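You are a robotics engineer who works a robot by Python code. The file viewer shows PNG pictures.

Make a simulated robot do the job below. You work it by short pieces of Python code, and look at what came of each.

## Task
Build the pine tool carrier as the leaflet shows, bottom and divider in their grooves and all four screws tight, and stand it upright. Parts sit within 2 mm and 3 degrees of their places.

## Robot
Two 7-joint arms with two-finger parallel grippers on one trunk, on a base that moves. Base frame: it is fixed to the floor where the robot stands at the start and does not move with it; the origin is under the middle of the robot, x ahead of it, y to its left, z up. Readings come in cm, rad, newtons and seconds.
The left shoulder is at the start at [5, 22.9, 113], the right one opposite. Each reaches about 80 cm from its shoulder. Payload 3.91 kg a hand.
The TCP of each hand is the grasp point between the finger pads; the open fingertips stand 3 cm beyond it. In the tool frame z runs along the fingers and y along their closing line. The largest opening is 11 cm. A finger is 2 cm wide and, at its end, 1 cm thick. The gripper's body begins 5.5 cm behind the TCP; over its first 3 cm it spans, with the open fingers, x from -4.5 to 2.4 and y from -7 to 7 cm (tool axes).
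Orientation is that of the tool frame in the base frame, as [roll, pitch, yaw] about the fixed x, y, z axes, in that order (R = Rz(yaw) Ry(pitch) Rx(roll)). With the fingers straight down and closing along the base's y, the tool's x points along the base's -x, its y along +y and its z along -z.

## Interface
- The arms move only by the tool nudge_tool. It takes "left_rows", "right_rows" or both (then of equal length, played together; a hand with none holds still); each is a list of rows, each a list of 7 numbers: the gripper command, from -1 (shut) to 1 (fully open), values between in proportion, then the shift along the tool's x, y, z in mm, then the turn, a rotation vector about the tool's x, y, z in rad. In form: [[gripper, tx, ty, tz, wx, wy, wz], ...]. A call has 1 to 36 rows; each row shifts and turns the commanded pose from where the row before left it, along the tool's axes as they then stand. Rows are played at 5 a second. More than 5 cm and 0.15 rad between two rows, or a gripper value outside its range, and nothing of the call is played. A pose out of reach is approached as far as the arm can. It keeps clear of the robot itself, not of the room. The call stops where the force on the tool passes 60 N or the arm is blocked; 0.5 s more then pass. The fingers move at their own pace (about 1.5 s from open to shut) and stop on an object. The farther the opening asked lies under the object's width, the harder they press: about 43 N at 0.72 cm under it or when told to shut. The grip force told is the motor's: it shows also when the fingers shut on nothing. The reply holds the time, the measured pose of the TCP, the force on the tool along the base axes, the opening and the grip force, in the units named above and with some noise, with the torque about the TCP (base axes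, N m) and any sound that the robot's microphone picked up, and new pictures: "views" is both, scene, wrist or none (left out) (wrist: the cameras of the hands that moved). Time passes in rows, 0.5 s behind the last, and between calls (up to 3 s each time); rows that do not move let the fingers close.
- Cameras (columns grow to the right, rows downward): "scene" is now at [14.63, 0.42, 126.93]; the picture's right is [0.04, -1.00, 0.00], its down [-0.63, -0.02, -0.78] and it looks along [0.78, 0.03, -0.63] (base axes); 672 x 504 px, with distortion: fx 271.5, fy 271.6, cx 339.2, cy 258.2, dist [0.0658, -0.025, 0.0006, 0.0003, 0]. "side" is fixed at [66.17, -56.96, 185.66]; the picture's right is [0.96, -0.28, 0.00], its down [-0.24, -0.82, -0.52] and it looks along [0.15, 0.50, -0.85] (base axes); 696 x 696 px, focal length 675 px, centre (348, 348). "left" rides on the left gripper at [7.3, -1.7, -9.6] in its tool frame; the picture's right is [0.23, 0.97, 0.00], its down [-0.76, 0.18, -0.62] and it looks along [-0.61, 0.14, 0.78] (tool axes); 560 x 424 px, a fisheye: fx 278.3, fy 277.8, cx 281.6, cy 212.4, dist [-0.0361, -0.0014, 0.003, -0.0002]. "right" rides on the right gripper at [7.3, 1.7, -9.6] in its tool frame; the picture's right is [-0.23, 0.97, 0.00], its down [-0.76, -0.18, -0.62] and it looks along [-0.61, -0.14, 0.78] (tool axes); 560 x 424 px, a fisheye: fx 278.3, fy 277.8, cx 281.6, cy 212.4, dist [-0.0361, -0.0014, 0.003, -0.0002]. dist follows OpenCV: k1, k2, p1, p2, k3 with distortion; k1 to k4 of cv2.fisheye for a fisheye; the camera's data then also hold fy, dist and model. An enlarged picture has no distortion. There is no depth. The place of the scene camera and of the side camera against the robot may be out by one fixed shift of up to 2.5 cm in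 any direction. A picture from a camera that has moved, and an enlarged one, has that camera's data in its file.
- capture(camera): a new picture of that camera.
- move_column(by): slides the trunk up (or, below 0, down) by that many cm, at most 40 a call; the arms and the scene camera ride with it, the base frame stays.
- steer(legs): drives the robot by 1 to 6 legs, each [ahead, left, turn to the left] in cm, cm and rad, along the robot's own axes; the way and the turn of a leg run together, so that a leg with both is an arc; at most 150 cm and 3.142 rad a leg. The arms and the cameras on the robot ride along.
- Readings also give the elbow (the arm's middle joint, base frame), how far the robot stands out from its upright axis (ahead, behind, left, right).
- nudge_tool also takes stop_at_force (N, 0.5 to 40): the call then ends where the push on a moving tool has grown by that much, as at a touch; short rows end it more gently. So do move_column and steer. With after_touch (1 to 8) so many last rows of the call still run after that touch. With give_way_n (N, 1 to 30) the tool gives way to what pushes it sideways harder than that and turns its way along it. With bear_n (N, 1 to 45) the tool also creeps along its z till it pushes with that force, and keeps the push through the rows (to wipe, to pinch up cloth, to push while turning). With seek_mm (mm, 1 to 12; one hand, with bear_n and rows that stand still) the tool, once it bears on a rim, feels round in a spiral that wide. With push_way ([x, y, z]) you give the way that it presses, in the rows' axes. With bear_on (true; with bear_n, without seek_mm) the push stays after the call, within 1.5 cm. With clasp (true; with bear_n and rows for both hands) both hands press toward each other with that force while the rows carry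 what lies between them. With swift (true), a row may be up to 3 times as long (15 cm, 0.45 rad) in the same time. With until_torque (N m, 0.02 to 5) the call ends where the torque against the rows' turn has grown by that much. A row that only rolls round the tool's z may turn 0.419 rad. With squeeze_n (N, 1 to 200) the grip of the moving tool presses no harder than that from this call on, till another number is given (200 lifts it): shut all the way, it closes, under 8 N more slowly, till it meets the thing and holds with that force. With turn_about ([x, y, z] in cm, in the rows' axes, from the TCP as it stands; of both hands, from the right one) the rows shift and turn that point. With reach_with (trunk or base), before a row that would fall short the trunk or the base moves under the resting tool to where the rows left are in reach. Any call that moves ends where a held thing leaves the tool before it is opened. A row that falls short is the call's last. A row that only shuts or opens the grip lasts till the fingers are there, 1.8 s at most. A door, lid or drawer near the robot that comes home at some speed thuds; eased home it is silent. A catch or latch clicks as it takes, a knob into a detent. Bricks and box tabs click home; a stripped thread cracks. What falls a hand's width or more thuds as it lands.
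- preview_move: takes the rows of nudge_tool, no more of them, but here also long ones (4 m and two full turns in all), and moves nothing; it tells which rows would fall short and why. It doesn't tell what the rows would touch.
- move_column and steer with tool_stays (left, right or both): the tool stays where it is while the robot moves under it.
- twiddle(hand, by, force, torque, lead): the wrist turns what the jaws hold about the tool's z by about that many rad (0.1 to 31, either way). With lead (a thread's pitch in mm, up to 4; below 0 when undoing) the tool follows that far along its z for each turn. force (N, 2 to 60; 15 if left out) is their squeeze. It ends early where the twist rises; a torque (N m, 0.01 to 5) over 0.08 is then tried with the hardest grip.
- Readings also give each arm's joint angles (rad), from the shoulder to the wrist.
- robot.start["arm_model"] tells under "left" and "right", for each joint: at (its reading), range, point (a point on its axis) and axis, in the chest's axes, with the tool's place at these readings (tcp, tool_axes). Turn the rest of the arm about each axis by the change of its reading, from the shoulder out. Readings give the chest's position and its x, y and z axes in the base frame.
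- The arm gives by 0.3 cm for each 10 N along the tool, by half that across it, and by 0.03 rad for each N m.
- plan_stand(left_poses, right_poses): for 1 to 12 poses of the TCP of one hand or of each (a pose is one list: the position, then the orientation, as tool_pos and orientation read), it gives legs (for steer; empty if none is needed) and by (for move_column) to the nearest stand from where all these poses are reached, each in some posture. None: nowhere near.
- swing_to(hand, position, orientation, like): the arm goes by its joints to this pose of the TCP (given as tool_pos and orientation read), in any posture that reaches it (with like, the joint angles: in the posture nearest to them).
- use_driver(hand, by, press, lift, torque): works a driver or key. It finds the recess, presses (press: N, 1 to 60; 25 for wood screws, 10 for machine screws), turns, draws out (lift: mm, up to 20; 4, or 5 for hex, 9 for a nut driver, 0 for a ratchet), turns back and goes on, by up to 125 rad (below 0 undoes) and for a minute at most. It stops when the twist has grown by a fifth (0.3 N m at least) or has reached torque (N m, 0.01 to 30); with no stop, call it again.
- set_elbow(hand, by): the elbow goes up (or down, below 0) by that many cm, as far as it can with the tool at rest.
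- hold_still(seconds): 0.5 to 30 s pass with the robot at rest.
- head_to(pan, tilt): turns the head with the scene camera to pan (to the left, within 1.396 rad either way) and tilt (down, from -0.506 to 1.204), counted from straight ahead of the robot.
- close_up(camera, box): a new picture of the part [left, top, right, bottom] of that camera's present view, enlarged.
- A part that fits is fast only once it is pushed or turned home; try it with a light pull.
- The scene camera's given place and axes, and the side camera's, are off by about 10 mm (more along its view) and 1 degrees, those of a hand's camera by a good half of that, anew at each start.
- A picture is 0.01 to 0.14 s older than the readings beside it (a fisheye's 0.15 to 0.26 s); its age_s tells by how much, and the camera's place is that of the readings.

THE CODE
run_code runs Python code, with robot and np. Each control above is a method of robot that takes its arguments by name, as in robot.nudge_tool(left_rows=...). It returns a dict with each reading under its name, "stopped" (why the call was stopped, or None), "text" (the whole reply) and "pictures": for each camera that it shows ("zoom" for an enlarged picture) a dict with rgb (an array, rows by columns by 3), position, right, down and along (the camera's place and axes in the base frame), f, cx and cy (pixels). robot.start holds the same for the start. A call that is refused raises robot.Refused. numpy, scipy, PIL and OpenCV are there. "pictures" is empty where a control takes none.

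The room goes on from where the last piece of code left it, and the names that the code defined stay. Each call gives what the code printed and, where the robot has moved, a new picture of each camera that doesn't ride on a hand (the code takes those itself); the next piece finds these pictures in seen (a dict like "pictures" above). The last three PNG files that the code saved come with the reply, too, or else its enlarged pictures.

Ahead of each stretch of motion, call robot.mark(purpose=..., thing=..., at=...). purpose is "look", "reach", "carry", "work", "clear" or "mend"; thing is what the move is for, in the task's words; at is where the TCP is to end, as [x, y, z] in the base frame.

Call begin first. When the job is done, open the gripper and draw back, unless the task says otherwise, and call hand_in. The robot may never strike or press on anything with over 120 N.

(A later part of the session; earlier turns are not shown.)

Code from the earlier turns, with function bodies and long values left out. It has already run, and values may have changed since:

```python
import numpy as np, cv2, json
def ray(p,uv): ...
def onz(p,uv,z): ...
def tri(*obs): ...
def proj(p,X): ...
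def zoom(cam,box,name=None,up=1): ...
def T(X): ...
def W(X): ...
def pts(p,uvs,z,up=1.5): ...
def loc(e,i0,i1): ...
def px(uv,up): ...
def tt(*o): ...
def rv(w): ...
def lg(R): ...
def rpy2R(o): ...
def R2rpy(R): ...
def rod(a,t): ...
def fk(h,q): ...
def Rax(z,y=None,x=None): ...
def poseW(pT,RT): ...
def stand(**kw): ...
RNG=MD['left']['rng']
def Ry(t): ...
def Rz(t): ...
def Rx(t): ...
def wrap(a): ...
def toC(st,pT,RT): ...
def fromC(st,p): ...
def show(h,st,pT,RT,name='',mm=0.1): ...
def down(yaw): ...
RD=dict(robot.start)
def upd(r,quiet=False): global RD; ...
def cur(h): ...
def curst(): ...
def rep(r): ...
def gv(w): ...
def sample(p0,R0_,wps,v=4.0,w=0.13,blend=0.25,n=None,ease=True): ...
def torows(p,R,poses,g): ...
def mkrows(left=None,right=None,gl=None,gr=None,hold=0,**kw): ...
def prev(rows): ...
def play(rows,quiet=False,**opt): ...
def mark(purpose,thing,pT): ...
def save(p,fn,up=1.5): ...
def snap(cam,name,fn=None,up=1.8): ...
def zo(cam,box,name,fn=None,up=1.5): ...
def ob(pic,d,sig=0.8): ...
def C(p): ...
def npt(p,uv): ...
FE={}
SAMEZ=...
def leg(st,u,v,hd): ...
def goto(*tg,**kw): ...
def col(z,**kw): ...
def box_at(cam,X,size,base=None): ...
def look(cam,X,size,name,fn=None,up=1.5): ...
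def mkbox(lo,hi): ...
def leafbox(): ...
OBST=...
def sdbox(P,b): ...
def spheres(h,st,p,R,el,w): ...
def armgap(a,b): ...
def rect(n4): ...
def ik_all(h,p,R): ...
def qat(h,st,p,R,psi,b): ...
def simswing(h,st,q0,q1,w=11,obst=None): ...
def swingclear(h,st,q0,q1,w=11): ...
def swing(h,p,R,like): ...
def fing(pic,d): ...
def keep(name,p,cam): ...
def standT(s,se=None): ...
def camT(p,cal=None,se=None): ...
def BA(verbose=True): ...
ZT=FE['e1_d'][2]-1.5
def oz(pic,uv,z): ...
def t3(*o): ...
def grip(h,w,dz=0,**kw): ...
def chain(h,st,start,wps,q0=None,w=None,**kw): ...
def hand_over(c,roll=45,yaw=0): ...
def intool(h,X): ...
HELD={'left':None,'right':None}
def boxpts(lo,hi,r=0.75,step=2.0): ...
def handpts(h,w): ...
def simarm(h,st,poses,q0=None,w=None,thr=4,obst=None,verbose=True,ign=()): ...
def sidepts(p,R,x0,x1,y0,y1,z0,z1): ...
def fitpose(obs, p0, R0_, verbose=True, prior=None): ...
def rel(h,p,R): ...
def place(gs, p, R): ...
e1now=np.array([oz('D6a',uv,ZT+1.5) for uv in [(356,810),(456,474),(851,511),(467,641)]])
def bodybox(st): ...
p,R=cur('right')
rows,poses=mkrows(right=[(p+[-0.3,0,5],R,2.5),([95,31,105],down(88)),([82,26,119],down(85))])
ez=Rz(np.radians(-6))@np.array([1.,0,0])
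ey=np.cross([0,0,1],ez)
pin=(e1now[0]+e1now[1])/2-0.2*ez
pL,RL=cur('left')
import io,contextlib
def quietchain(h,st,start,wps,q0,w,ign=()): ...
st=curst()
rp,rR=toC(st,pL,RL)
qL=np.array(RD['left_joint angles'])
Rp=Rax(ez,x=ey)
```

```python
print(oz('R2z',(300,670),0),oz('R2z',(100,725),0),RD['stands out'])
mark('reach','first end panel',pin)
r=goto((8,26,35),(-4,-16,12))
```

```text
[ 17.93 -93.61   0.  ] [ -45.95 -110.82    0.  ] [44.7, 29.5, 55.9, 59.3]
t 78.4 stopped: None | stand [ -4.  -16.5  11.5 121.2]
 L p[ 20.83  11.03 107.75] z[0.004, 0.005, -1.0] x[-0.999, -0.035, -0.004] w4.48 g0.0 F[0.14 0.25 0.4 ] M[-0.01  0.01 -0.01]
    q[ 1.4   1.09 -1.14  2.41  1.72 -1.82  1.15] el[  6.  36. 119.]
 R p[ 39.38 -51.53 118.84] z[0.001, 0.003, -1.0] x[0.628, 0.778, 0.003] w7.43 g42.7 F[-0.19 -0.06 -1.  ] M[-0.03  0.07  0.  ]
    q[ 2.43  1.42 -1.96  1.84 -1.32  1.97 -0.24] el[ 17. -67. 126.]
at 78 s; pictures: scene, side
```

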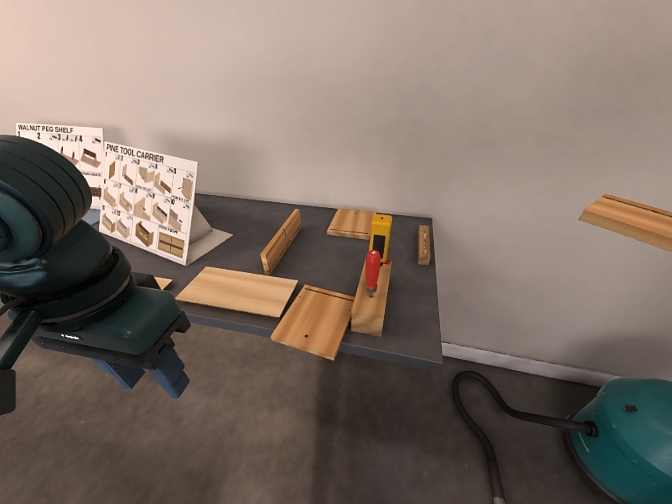

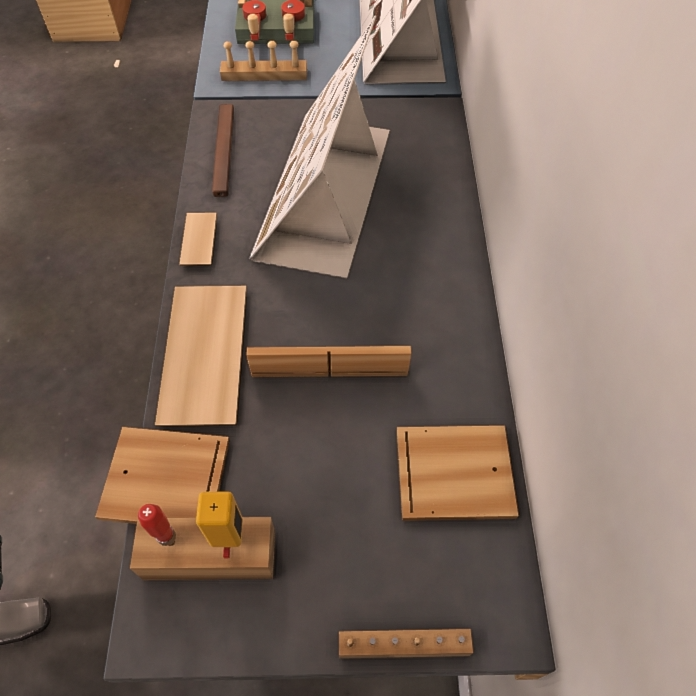

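```python
zo('scene',[260,270,400,370],'S5a','z1.png',1.6)
rows,poses=mkrows(left=[([33,10,94],Rax([.7,-.1,-.7],x=[-.4,.8,-.4])),(pin-6*ez+[0,0,0.3],Rp)],gl=4.5)
simarm('left',curst(),poses['left'])
pv=prev(rows)
if 'every row' in pv['text']:
    mark('reach','first end panel',pin)
    r=play(rows)
    zo('left',[110,20,450,290],'L9z','z3.png',1.5)
    look('scene',pin,22,'S5b','z2.png',1.5)
```

```text
left n 21 end q [ 0.72  0.7  -1.89  1.69 -1.21 -1.22  0.69] el [  8.  28. 102.] psi 100 min margin 0.02 maxstep 0.22 {('end1', 'finger'): (3.6, 20)}
preview: every row is in reach
t 83.2 stopped: None | stand [ -4.  -16.5  11.5 121.2]
 L p[36.05  4.93 82.87] z[0.994, -0.106, -0.001] x[0.106, 0.994, 0.0] w4.48 g0.0 F[ 0.12 -0.07 -0.1 ] M[ 0.01 -0.01  0.04]
    q[ 0.58  0.73 -1.7   1.69 -1.29 -1.11  0.65] el[  6.  28. 101.]
 R p[ 39.39 -51.54 118.84] z[0.001, 0.003, -1.0] x[0.628, 0.778, 0.003] w7.43 g42.4 F[ 0.92  0.06 -0.9 ] M[-0.08  0.08  0.  ]
    q[ 2.43  1.42 -1.96  1.84 -1.32  1.97 -0.24] el[ 16. -67. 125.]
  > left joints allow a turn about the tool's z of: [3.84, -2.269]
at 83 s; pictures: scene, side, z1.png, z3.png, z2.png
```

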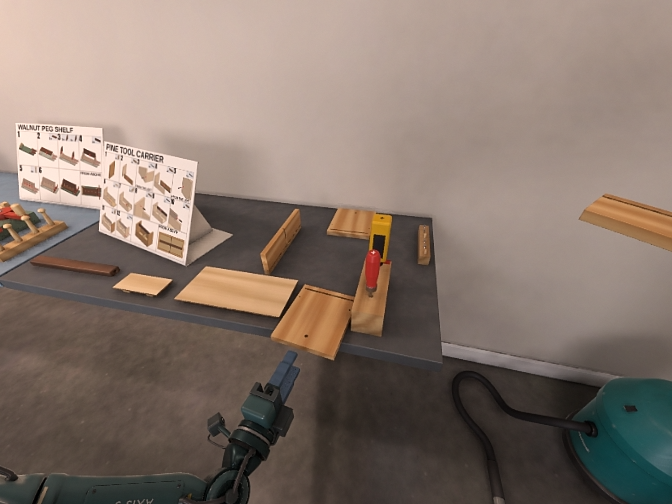

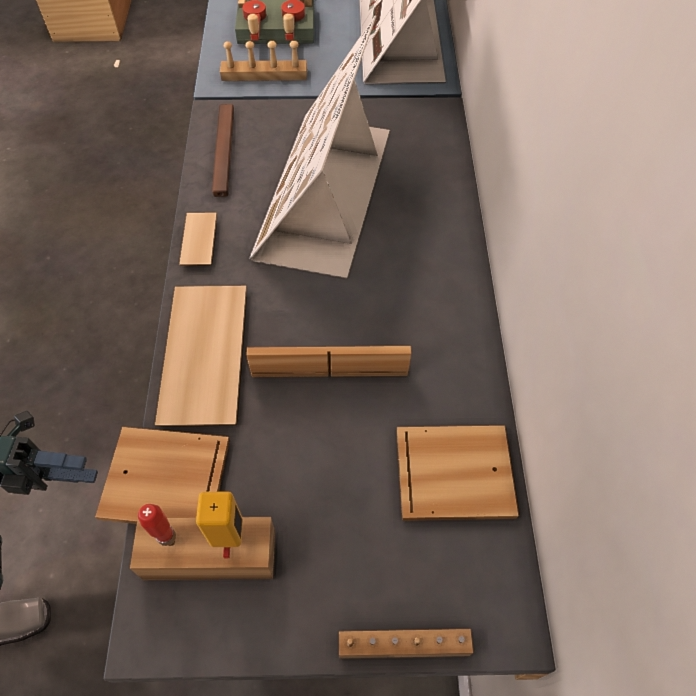

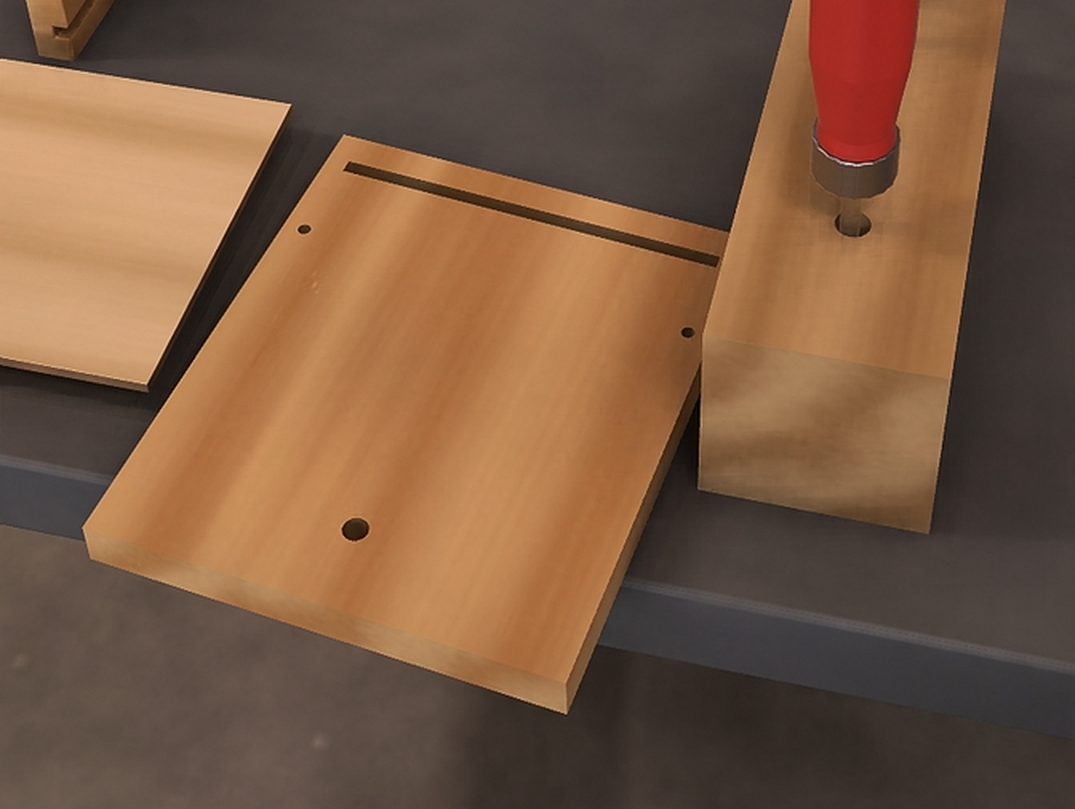

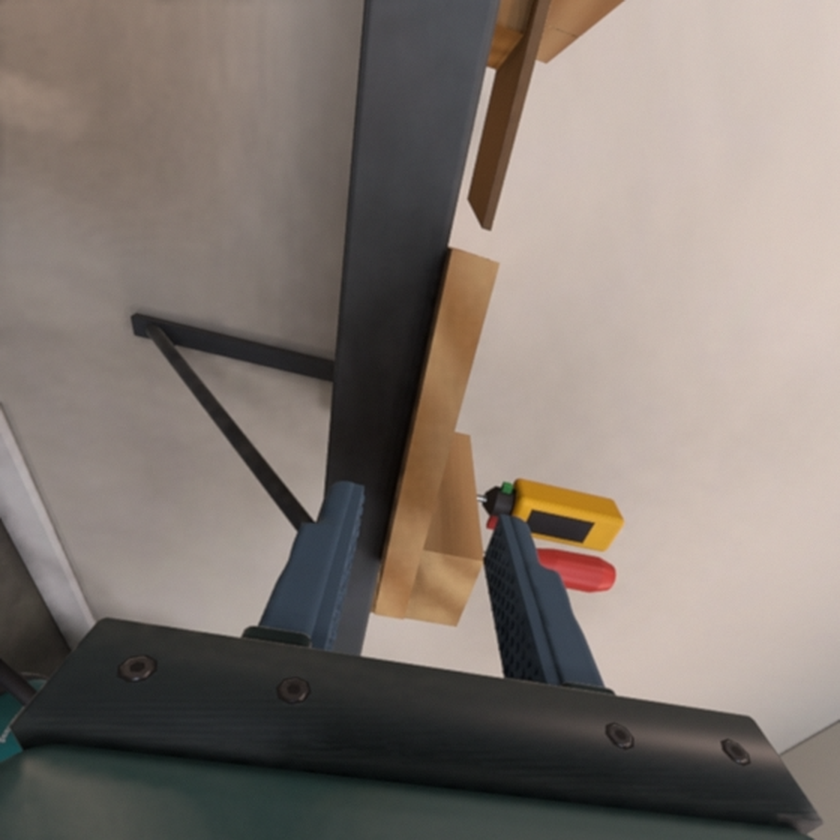

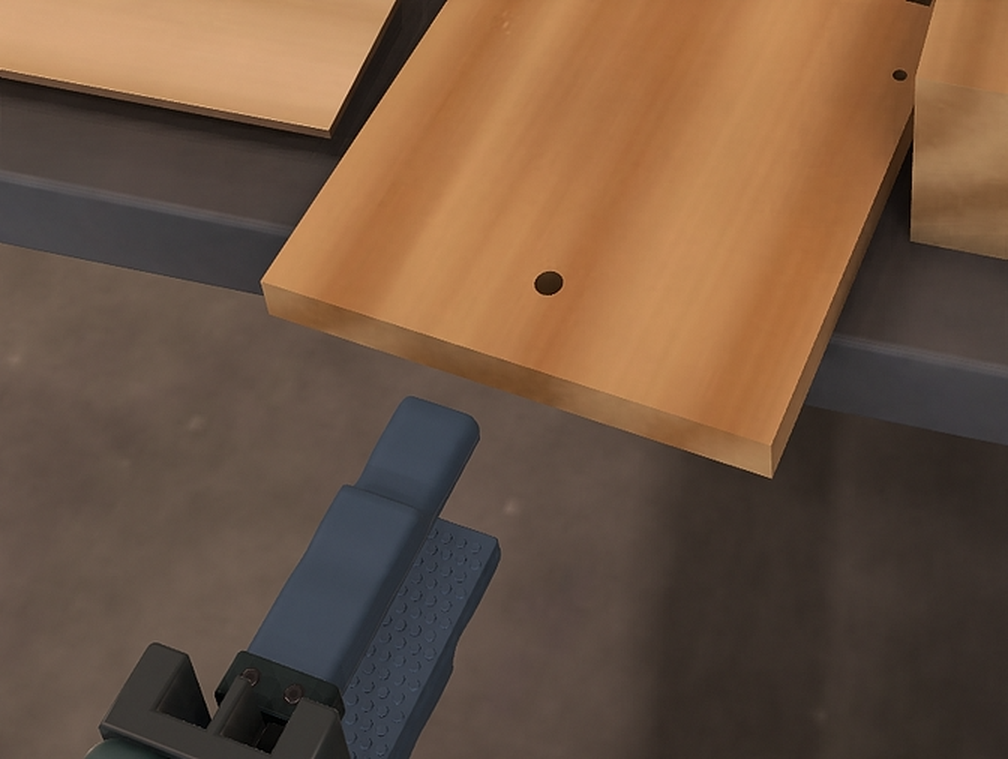

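```python
ob('D6a',dict(ea_tr=(356,810),ea_tl=(456,474),ea_bl=(851,511),ea_d=(467,641),ea_hl=(743,517)))
ob('S5a',dict(ea_tr=(567,682),ea_tl=(82,527),ea_bl=(344,135),ea_d=(355,529),ea_hl=(304,229),ea_tl0=(89,557),ea_tr0=(567,714),b_nr=(148,385),b_fr=(291,103),k_nr=(950,380)))
ob('L9z',dict(ea_tl=(498,263),ea_tl0=(451,248),ea_tr=(405,617),ea_tr0=(374,612)),1.2)
SAMEZ[0]+=['ea_tr','ea_tl','ea_bl','ea_d','ea_hl']
BA(1)
for f in ['ea_tr','ea_tl','ea_bl','ea_d','ea_hl','ea_tl0','ea_tr0']: print(f,FE[f])
print(oz('S5b',(0,172),ZT),oz('S5b',(1000,366),ZT))
ey=FE['ea_tl']-FE['ea_tr'];ey[2]=0;ey/=np.linalg.norm(ey);ez=np.cross(ey,[0,0,1]);Rp=Rax(ez,x=ey)
eo=(FE['ea_tl']+FE['ea_tr'])/2+17.5*ez-[0,0,1.5];eR=np.stack([ey,-ez,[0,0,1]],1)
pin=(FE['ea_tl']+FE['ea_tr'])/2-0.1*ez-[0,0,0.7];print(pin)
rows,poses=mkrows(left=[(pin,Rp)],v=1.5)
mark('reach','first end panel',pin)
r=play(rows,stop_at_force=8,quiet=True);print(r['stopped'],cur('left')[0]-pin)
if not r['stopped']: grip('left',0)
```

```text
side [-0.22  0.22  1.38] [0.16 0.4  0.23]
scene [-0.25 -0.02  0.53] [ 0.87 -0.29  0.28]
left [ 0.06  0.31 -0.92] [ 0.88 -0.2   0.13]
right [0.29 0.24 0.01] [ 0.12  0.21 -0.25]
shift [-0.21  0.59 -0.6 ] []
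{0: ([-0.01, -0.0], -0.01), 1: ([0.0, 0.0], 0.0)}
cost 45.5 rms mm 0.59 worst [('R1z', 's1_tr', 3.0), ('L1z', 's1_bl', 2.1), ('L1z', 'd_fl', 1.8), ('R1z', 'y_top', 1.7), ('L1z', 'e1_d', 1.6), ('ZC3', 'e2_br', 1.5), ('L1z', 'd_nl', 1.5), ('L1z', 'b_nl', 1.4)]
ea_tr [41.4  -3.13 83.48]
ea_tl [42.94 11.77 83.48]
ea_bl [60.32  9.92 83.48]
ea_d [44.71  4.07 83.48]
ea_hl [55.68  9.68 83.48]
ea_tl0 [42.94 11.8  82.03]
ea_tr0 [41.36 -3.12 81.97]
[45.72 21.75 81.9 ] [46.08 -8.3  81.9 ]
[42.07  4.33 82.78]
None [-0.08  0.17  0.17]
t 87.3 stopped: None | stand [ -4.  -16.5  11.5 121.2]
 L p[42.16  4.46 82.87] z[0.994, -0.105, -0.004] x[0.105, 0.994, 0.001] w1.49 g42.8 F[ 0.33 -0.42  0.7 ] M[ 0.03  0.07 -0.01]
    q[ 0.67  0.62 -1.67  1.52 -1.23 -1.01  0.69] el[  9.  26. 101.]
 R p[ 39.4  -51.54 118.84] z[0.001, 0.003, -1.0] x[0.628, 0.778, 0.003] w7.43 g43.4 F[-0.33 -0.3  -1.9 ] M[-0.06  0.05  0.  ]
    q[ 2.42  1.42 -1.96  1.84 -1.32  1.97 -0.24] el[ 16. -67. 126.]
  > left joints allow a turn about the tool's z of: [4.014, -2.269]
at 87 s; pictures: scene, side
```

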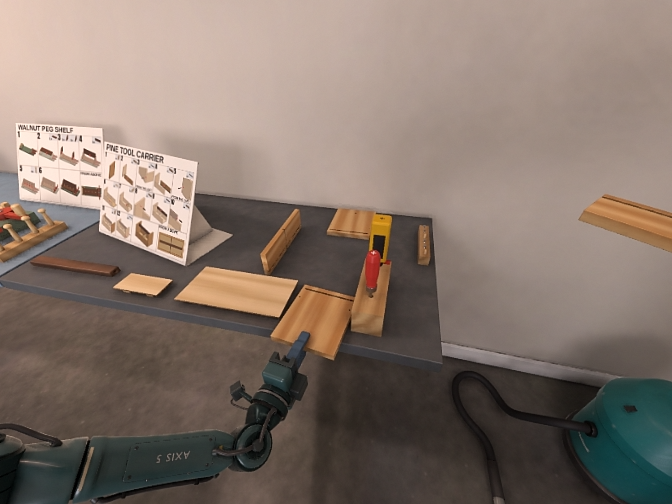

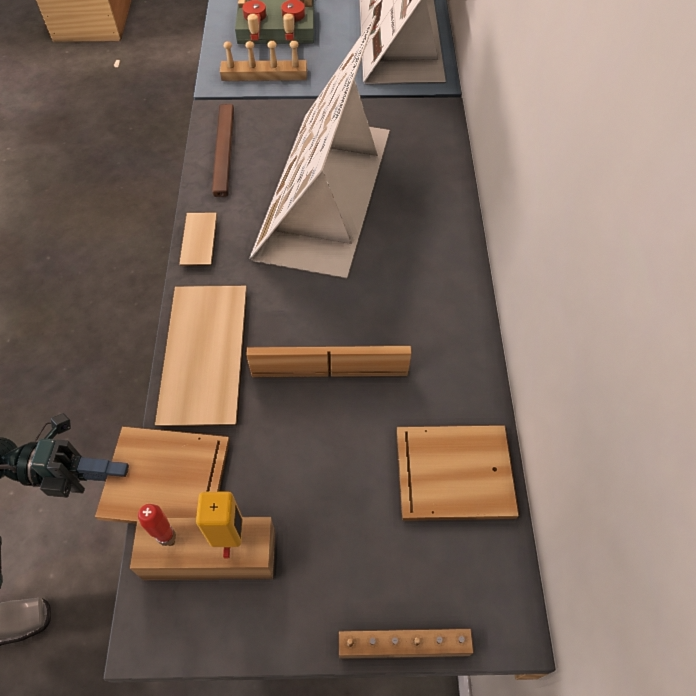

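```python
ZT=81.98
ge=rel('left',eo+[0,0,0.08],eR);print(ge)
HELD['left']=boxpts([-7.6,-.75,0],[7.4,.75,17.4]);OBST.pop('end1')
def endpose(deg,ub,vb,hb): # bottom edge centre of the outer face at (ub,vb,ZT+hb)
    Rr=Ry(np.radians(deg))@np.array([[0,-1.,0],[1,0,0],[0,0,1]]);return place(ge,np.array([ub,vb,ZT+hb]),Rr)
p,R=cur('left')
wL=[(p+[0,0.1,2.2],Rz(0.02)@R,1.5),endpose(5,59.5,4.2,3.2),endpose(30,58,4.3,3.2),endpose(60,56,4.3,3.2),endpose(88,53.7,3.7,3),(*endpose(90,53.5,3.55,0.8),1.5)]
rows,poses=mkrows(left=wL,v=3.5,w=0.11)
simarm('left',curst(),poses['left'],thr=2.5)
pv=prev(rows)
if 'every row' in pv['text']:
    mark('carry','first end panel',endpose(90,53.5,3.55,0)[0])
    r=play(rows)
    look('scene',[54,3.5,91],26,'S6a','z1.png',1.6);look('side',[54,3.5,91],24,'D7a','z2.png',1.5)
```

```text
(array([-0.09, -0.74, 17.53]), array([[ 1., -0.,  0.],
       [-0., -0.,  1.],
       [-0., -1., -0.]]))
left n 20 end q [ 1.4   0.09 -1.2   0.76  1.2  -1.68 -1.16] el [ 26.  14. 117.] psi 75 min margin 0.31 maxstep 0.24 {('table', 'finger'): (0.6, 0), ('table', 'held'): (0.4, 0), ('block', 'held'): (0.2, 0), ('bottom', 'held'): (0.8, 0)}
preview: every row is in reach
t 91.8 stopped: None | stand [ -4.  -16.5  11.5 121.4]
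 L p[ 54.18   3.73 100.46] z[-0.001, -0.007, -1.0] x[-0.005, 1.0, -0.007] w1.49 g43.5 F[ 0.84 -0.38 -1.2 ] M[ 0.01 -0.03 -0.02]
    q[ 1.46  0.12 -1.38  0.78  1.37 -1.61 -1.13] el[ 26.  15. 119.]
 R p[ 39.39 -51.53 118.84] z[0.001, 0.003, -1.0] x[0.628, 0.778, 0.003] w7.43 g43.0 F[-0.38 -0.84 -0.1 ] M[-0.03  0.02  0.  ]
    q[ 2.42  1.42 -1.96  1.84 -1.32  1.97 -0.24] el[ 16. -67. 126.]
  > left joints allow a turn about the tool's z of: [1.745, -4.189]
at 92 s; pictures: scene, side, z1.png, z2.png
```

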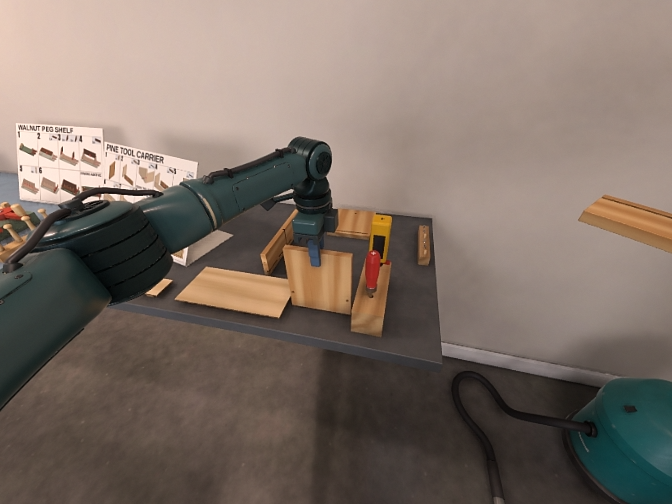

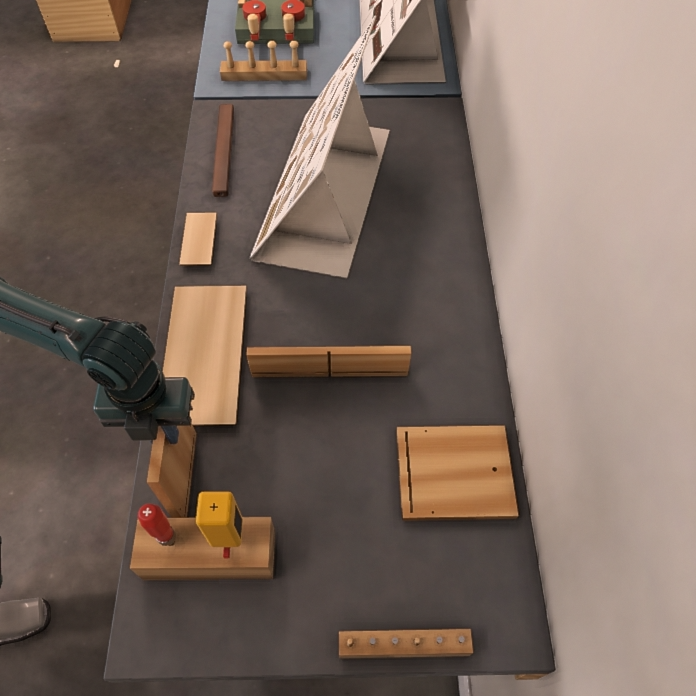

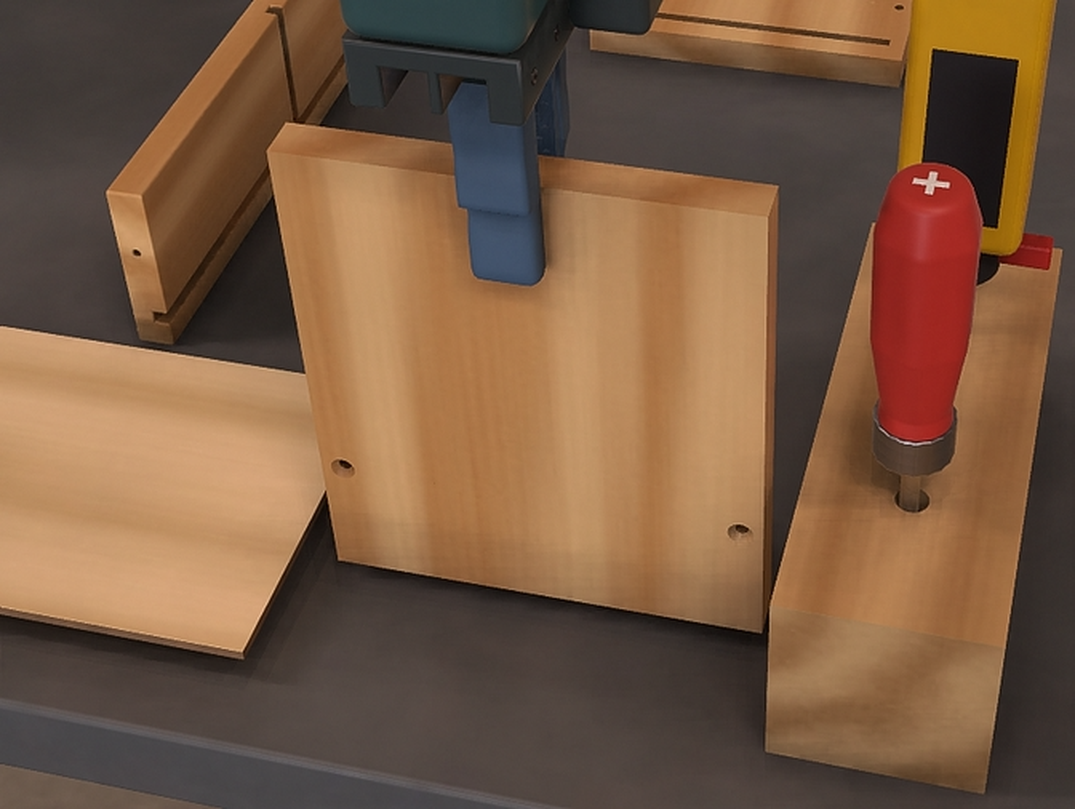

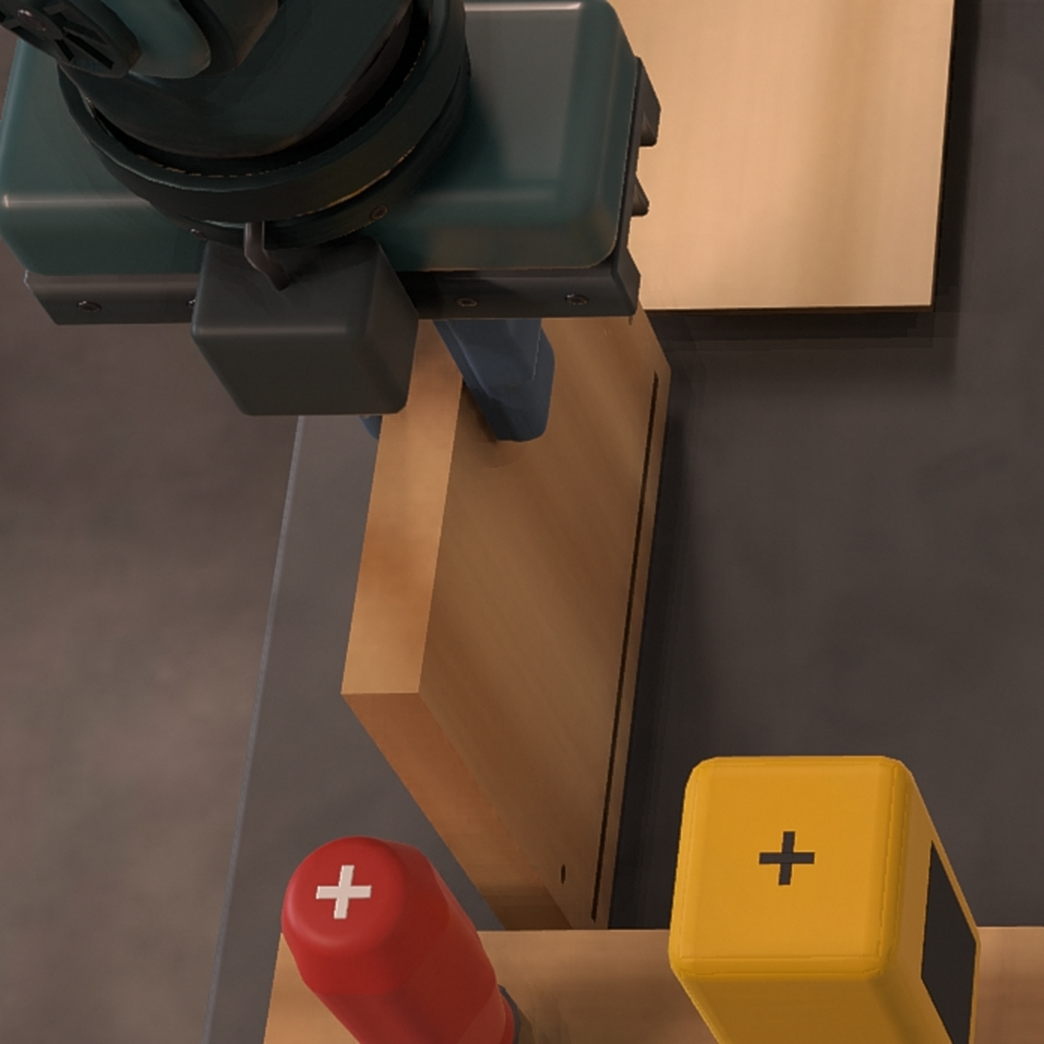

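```python
def held(h,g): p,R=cur(h);return p+R@g[0],R@g[1]
ep,eR=fitpose([('S6a',(7.5,17.5,0),(267,150)),('S6a',(7.5,17.5,1.5),(286,123)),('S6a',(-7.5,17.5,0),(768,217)),('S6a',(-7.5,17.5,1.5),(779,186)),('S6a',(7.5,0,0),(338,560)),('S6a',(-7.5,0,0),(762,633)),('S6a',(6.75,4.6,0),(343,467)),('S6a',(-6.75,4.6,0),(740,532)),
 ('D7a',(-7.5,17.5,0),(341,694)),('D7a',(-7.5,17.5,1.5),(419,693)),('D7a',(7.5,0,1.5),(670,372)),('D7a',(-6.75,4.6,1.5),(563,874))],*held('left',ge))
print(ep,np.round(eR,4).tolist())
ge=rel('left',ep,eR)
rows,poses=mkrows(left=[(*endpose(90,53.5,3.55,0.35),0.4),endpose(90,53.5,3.55,-0.35)],v=0.2)
mark('carry','first end panel',endpose(90,53.5,3.55,0)[0])
r=play(rows,stop_at_force=6)
print(held('left',ge)[0],np.round(held('left',ge)[1],4).tolist())
```

```text
fit res mm [0.3 0.3 0.2 0.1 0.3 0.2 0.4 0.5 0.2 0.1 0.6 0.2] shift [ 0.05 -0.12 -0.12] rot deg [-0.21  0.12  0.02]
[53.48  3.38 82.81] [[-0.0068, -0.0016, 1.0], [0.9999, 0.0081, 0.0068], [-0.0081, 1.0, 0.0015]]
t 93.5 stopped: None | stand [ -4.1 -16.6  11.5 121.4]
 L p[54.18  3.66 99.55] z[0.001, -0.0, -1.0] x[0.006, 1.0, 0.0] w1.49 g43.0 F[-0.94 -1.42  4.3 ] M[0.08 0.03 0.01]
    q[ 1.45  0.12 -1.38  0.77  1.36 -1.6  -1.14] el[ 26.  15. 118.]
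 R p[ 39.34 -51.58 118.84] z[0.002, 0.003, -1.0] x[0.628, 0.778, 0.004] w7.43 g42.7 F[-0.73 -0.   -2.  ] M[-0.11  0.04 -0.02]
    q[ 2.42  1.42 -1.96  1.84 -1.32  1.97 -0.24] el[ 16. -67. 126.]
  > left joints allow a turn about the tool's z of: [1.745, -4.189]
[53.51  3.44 81.9 ] [[0.0042, -0.0027, 1.0], [1.0, 0.0011, -0.0042], [-0.0011, 1.0, 0.0027]]
at 94 s; pictures: scene, side
```

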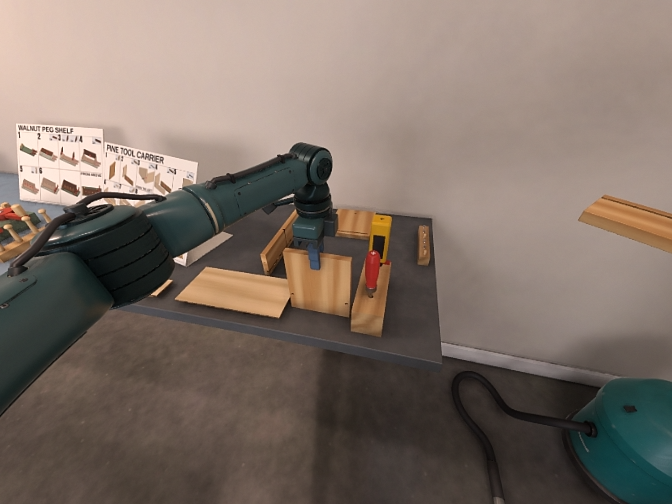

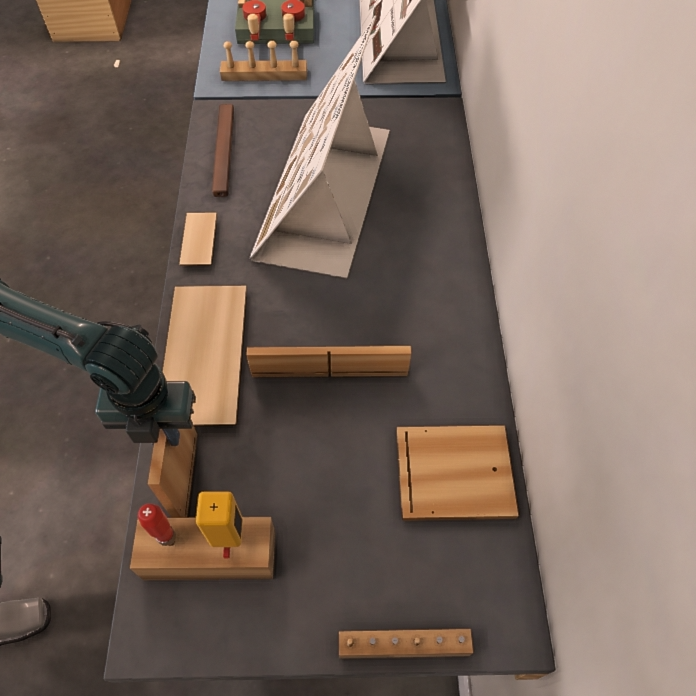

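```python
mark('clear','first end panel',cur('left')[0]+[0,0,7])
play({'left_rows':[[gv(4.5),0,0,0,0,0,0]]},quiet=True)
HELD['left']=None;OBST['end1']=mkbox([53.5,-4.1,ZT],[55,11,ZT+17.5])
st=curst();Rh=Rz(np.radians(st[2]))
pr=fromC(st,[41,-4,-8]);Rr=Rh@Rx(np.radians(42))@down(0)
zl=Rr[:,1];Rl=Rax(zl,x=-Rr[:,0]);pl=pr+Rr@np.array([3.5,-0.9,2.55]);print(pr,pl)
p,R=cur('left')
wL=[(p+[0,0,6.5],R,2),([48,6,114],Rax([0,-.3,-1],x=[-.7,.7,0])),(pl-9*zl,Rl)]
wR=[(fromC(st,[40,-22,-4]),Rh@Rx(0.25)@down(15)),(pr,Rr)]
rows,poses=mkrows(left=wL,right=wR)
a=simarm('left',st,poses['left']);b=simarm('right',st,poses['right']);print(armgap(a,b))
pv=prev(rows)
```

```text
[ 36.94 -12.29 113.4 ] [ 39.89  -9.27 112.11]
left n 21 end q [ 1.33  0.68 -0.94  1.81  1.88 -1.32  1.11] el [ 17.  30. 117.] psi 67 min margin 0.20 maxstep 0.15 {('end1', 'finger'): (1.5, 1)}
right n 21 end q [ 2.02  0.76 -1.91  1.97 -0.87  0.79  0.94] el [ 31. -53. 131.] psi 111 min margin 0.05 maxstep 0.10 {}
(2.6, 'finger', 'finger')
preview: every row is in reach
at 95 s; pictures: scene, side
```

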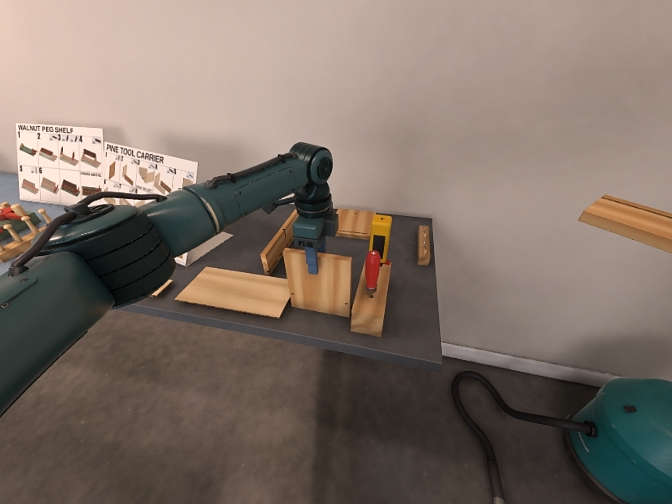

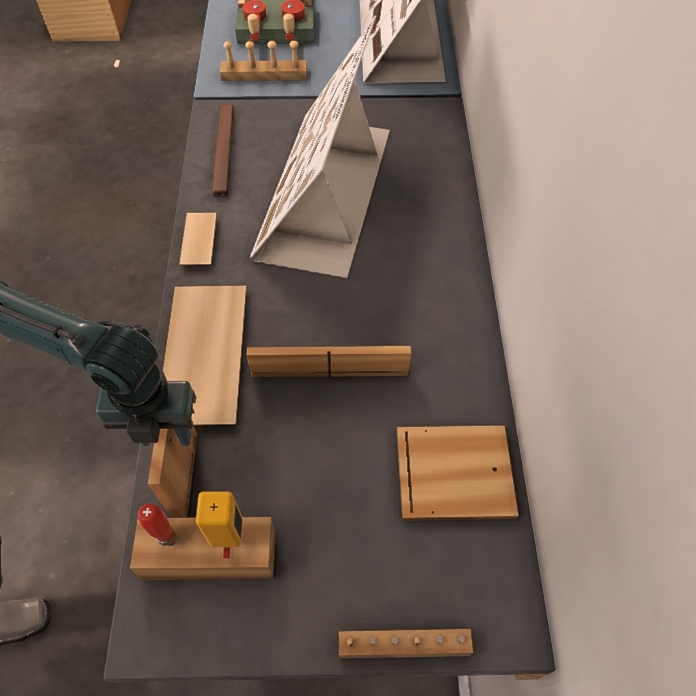

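```python
mark('reach','second side panel (handover to the left hand)',pl)
r=play(rows)
zo('left',[110,20,450,290],'L10z','z3.png',1.5)
pr,Rr=cur('right')
SP=sidepts(pr,Rr,-8,19,-3.75,3.75,1.8,3.3)
look('scene',SP,15,'S7a','z1.png',1.6);look('side',SP,15,'D8a','z2.png',1.5)
```

```text
t 99.6 stopped: None | stand [ -4.  -16.5  11.5 121.4]
 L p[ 38.5   -2.63 117.87] z[0.147, -0.724, -0.674] x[-0.98, -0.201, 0.003] w4.46 g0.1 F[ 0.74  0.32 -0.3 ] M[ 0.02  0.03 -0.01]
    q[ 1.29  0.66 -0.9   1.81  1.85 -1.36  1.12] el[ 17.  29. 115.]
 R p[ 36.88 -12.16 113.35] z[-0.135, 0.657, -0.742] x[0.979, 0.204, 0.002] w7.43 g42.8 F[-0.21  0.36 -1.1 ] M[-0.07  0.05  0.  ]
    q[ 2.    0.77 -1.89  1.98 -0.89  0.8   0.95] el[ 31. -53. 130.]
  > left joints allow a turn about the tool's z of: [4.014, -1.92]
  > right joints allow a turn about the tool's z of: [2.793, -4.189]
at 100 s; pictures: scene, side, z3.png, z1.png, z2.png
```

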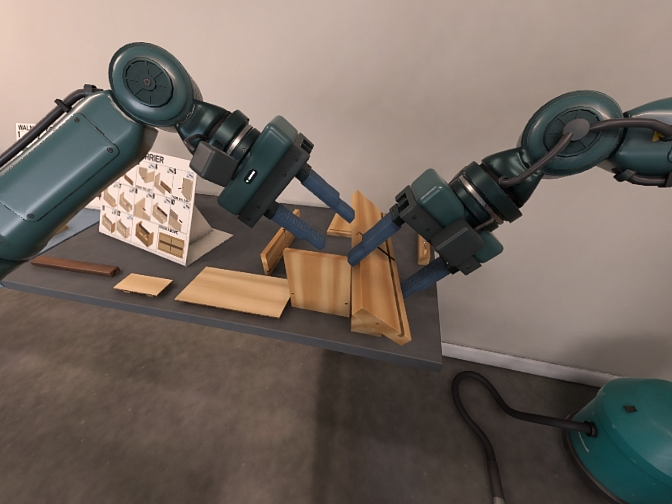

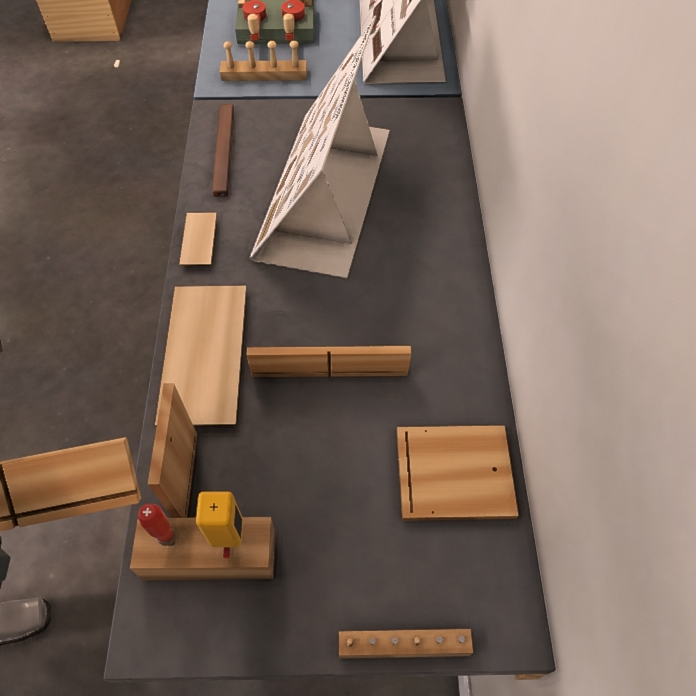

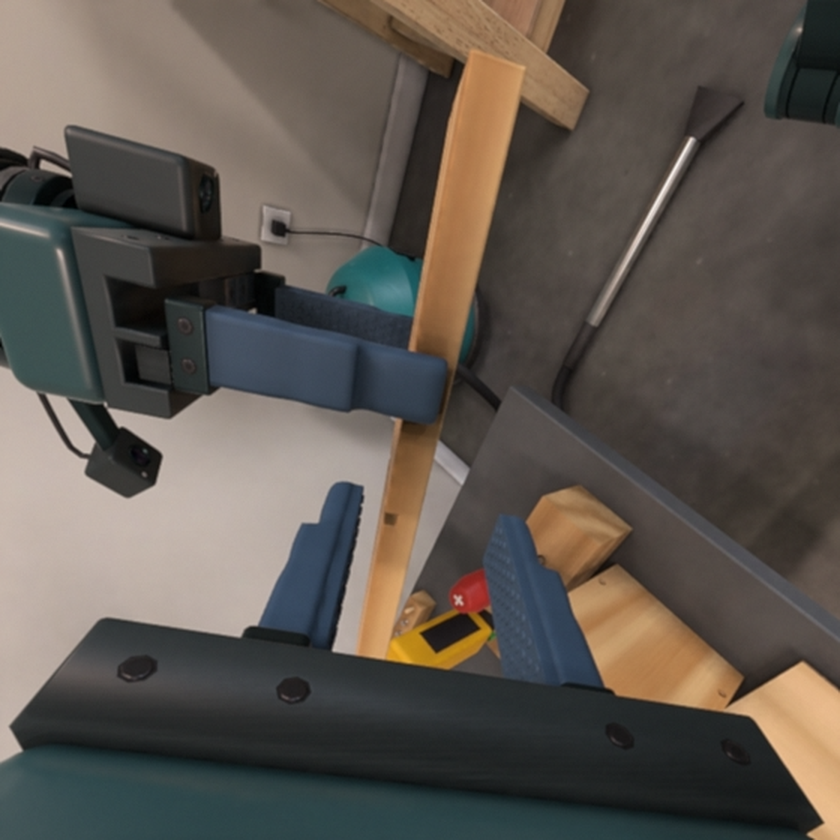

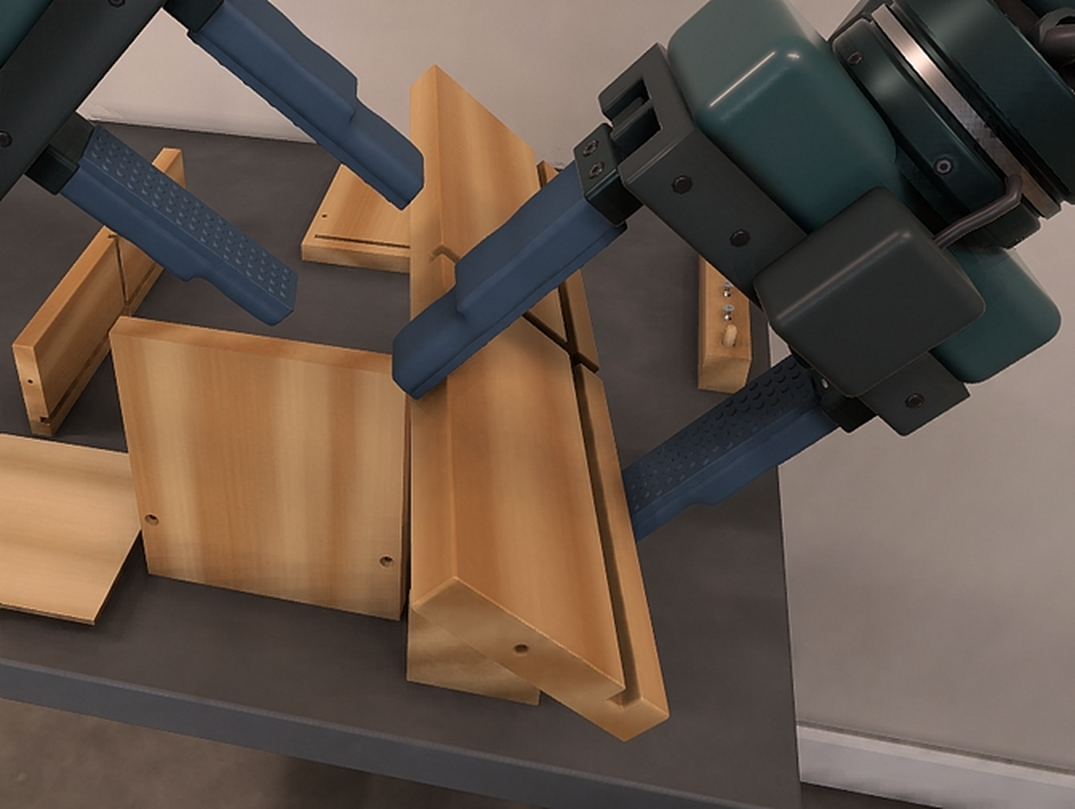

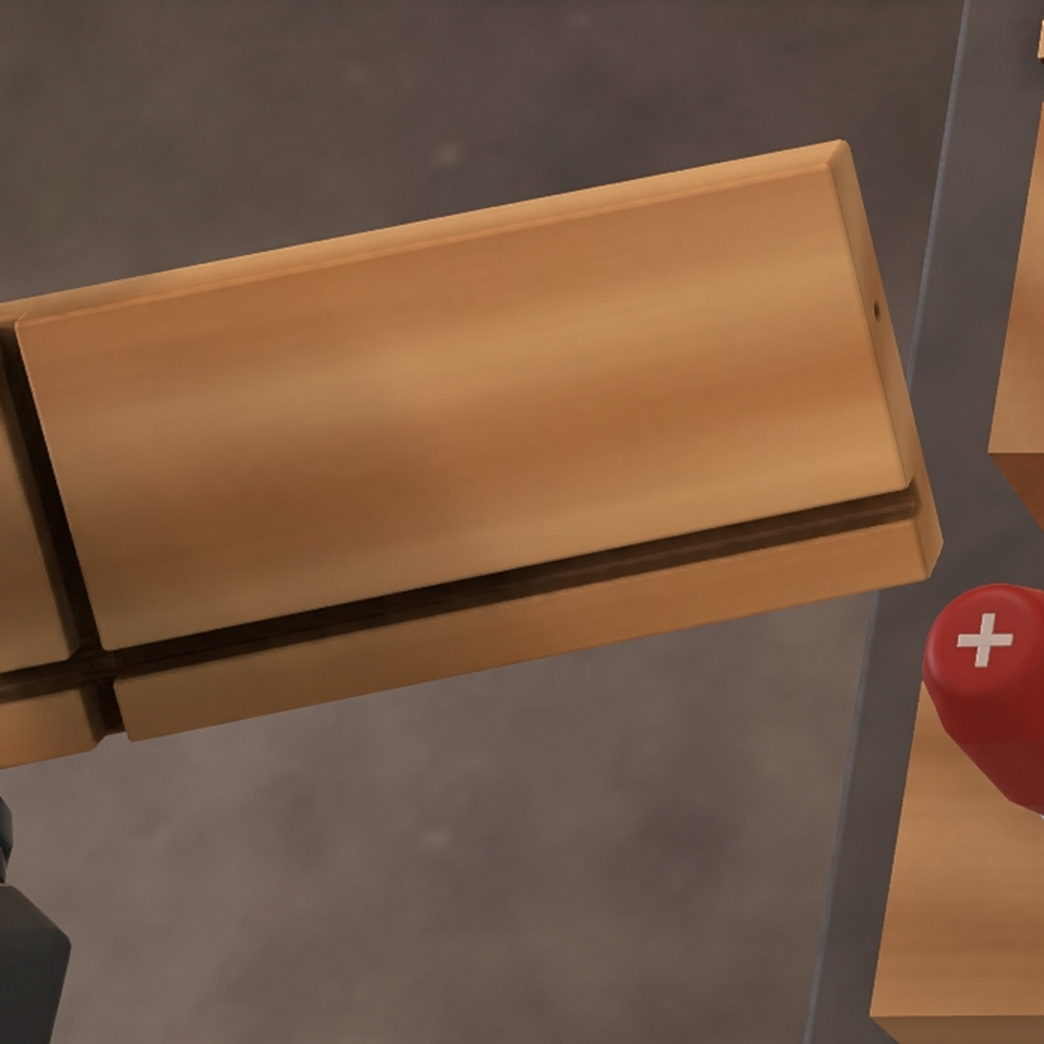

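```python
pr,Rr=cur('right')
sp,sR=fitpose([('S7a',(-13.5,7.5,1.5),(456,576)),('S7a',(-13.5,7.5,0),(411,603)),('S7a',(-13.5,0,1.5),(669,716)),('S7a',(-13.5,0,0),(624,742)),('S7a',(-13.5,4.6,.75),(521,648)),('S7a',(13.5,7.5,1.5),(436,64)),('S7a',(13.5,7.5,0),(411,84)),
 ('D8a',(13.5,7.5,0),(847,138)),('D8a',(13.5,0,1.5),(931,578)),('D8a',(13.5,0,0),(944,545)),('D8a',(13.5,4.6,.75),(878,311)),('L10z',(-13.5,7.5,1.5),(470,50)),('L10z',(-13.5,7.5,0),(525,68))],pr+Rr@np.array([5.5,3.75,3.3]),Rr@np.diag([1.,-1,-1]))
print(rel('right',sp,sR))
pl=sp+sR@np.array([-1.9,4.6,0.75]);Rl=Rax(-sR[:,1],x=-sR[:,0]);print(intool('right',pl))
rows,poses=mkrows(left=[(pl-5*Rl[:,2],Rl),(pl,Rl)],v=2)
mark('reach','second side panel (handover to the left hand)',pl)
r=play(rows,quiet=True)
print(r['stopped'],cur('left')[0]-pl,np.degrees(lg(Rl.T@cur('left')[1])))
if not r['stopped']: grip('left',0)
gs=rel('left',sp,sR);print(gs)
```

```text
fit res mm [2.3 1.  0.8 0.5 1.1 1.2 0.9 0.3 0.3 0.4 0.2 2.2 3. ] shift [-0.06  0.01  0.03] rot deg [2.02 0.82 0.04]
(array([5.44, 3.71, 3.3 ]), array([[ 1.  ,  0.  ,  0.01],
       [ 0.  , -1.  ,  0.04],
       [ 0.01, -0.04, -1.  ]]))
[ 3.56 -0.86  2.37]
None [-0.08  0.06  0.03] [0.33 0.11 0.17]
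t 102.4 stopped: None | stand [ -4.  -16.5  11.5 121.4]
 L p[ 39.86  -9.16 112.22] z[0.143, -0.715, -0.685] x[-0.98, -0.198, 0.003] w1.48 g43.1 F[ 0.22  0.69 -0.7 ] M[-0.49 -0.09  0.02]
    q[ 1.23  0.51 -1.02  1.8   1.67 -1.24  1.17] el[ 19.  26. 113.]
 R p[ 36.99 -12.16 113.5 ] z[-0.137, 0.666, -0.733] x[0.979, 0.203, 0.001] w7.43 g42.6 F[-0.21 -2.14 -1.1 ] M[0.41 0.11 0.02]
    q[ 2.    0.78 -1.88  1.98 -0.89  0.8   0.94] el[ 31. -54. 130.]
  > left joints allow a turn about the tool's z of: [4.189, -1.745]
(array([-1.94,  0.8 ,  4.68]), array([[-1.  ,  0.  , -0.01],
       [ 0.01, -0.02, -1.  ],
       [-0.  , -1.  ,  0.02]]))
at 102 s; pictures: scene, side
```

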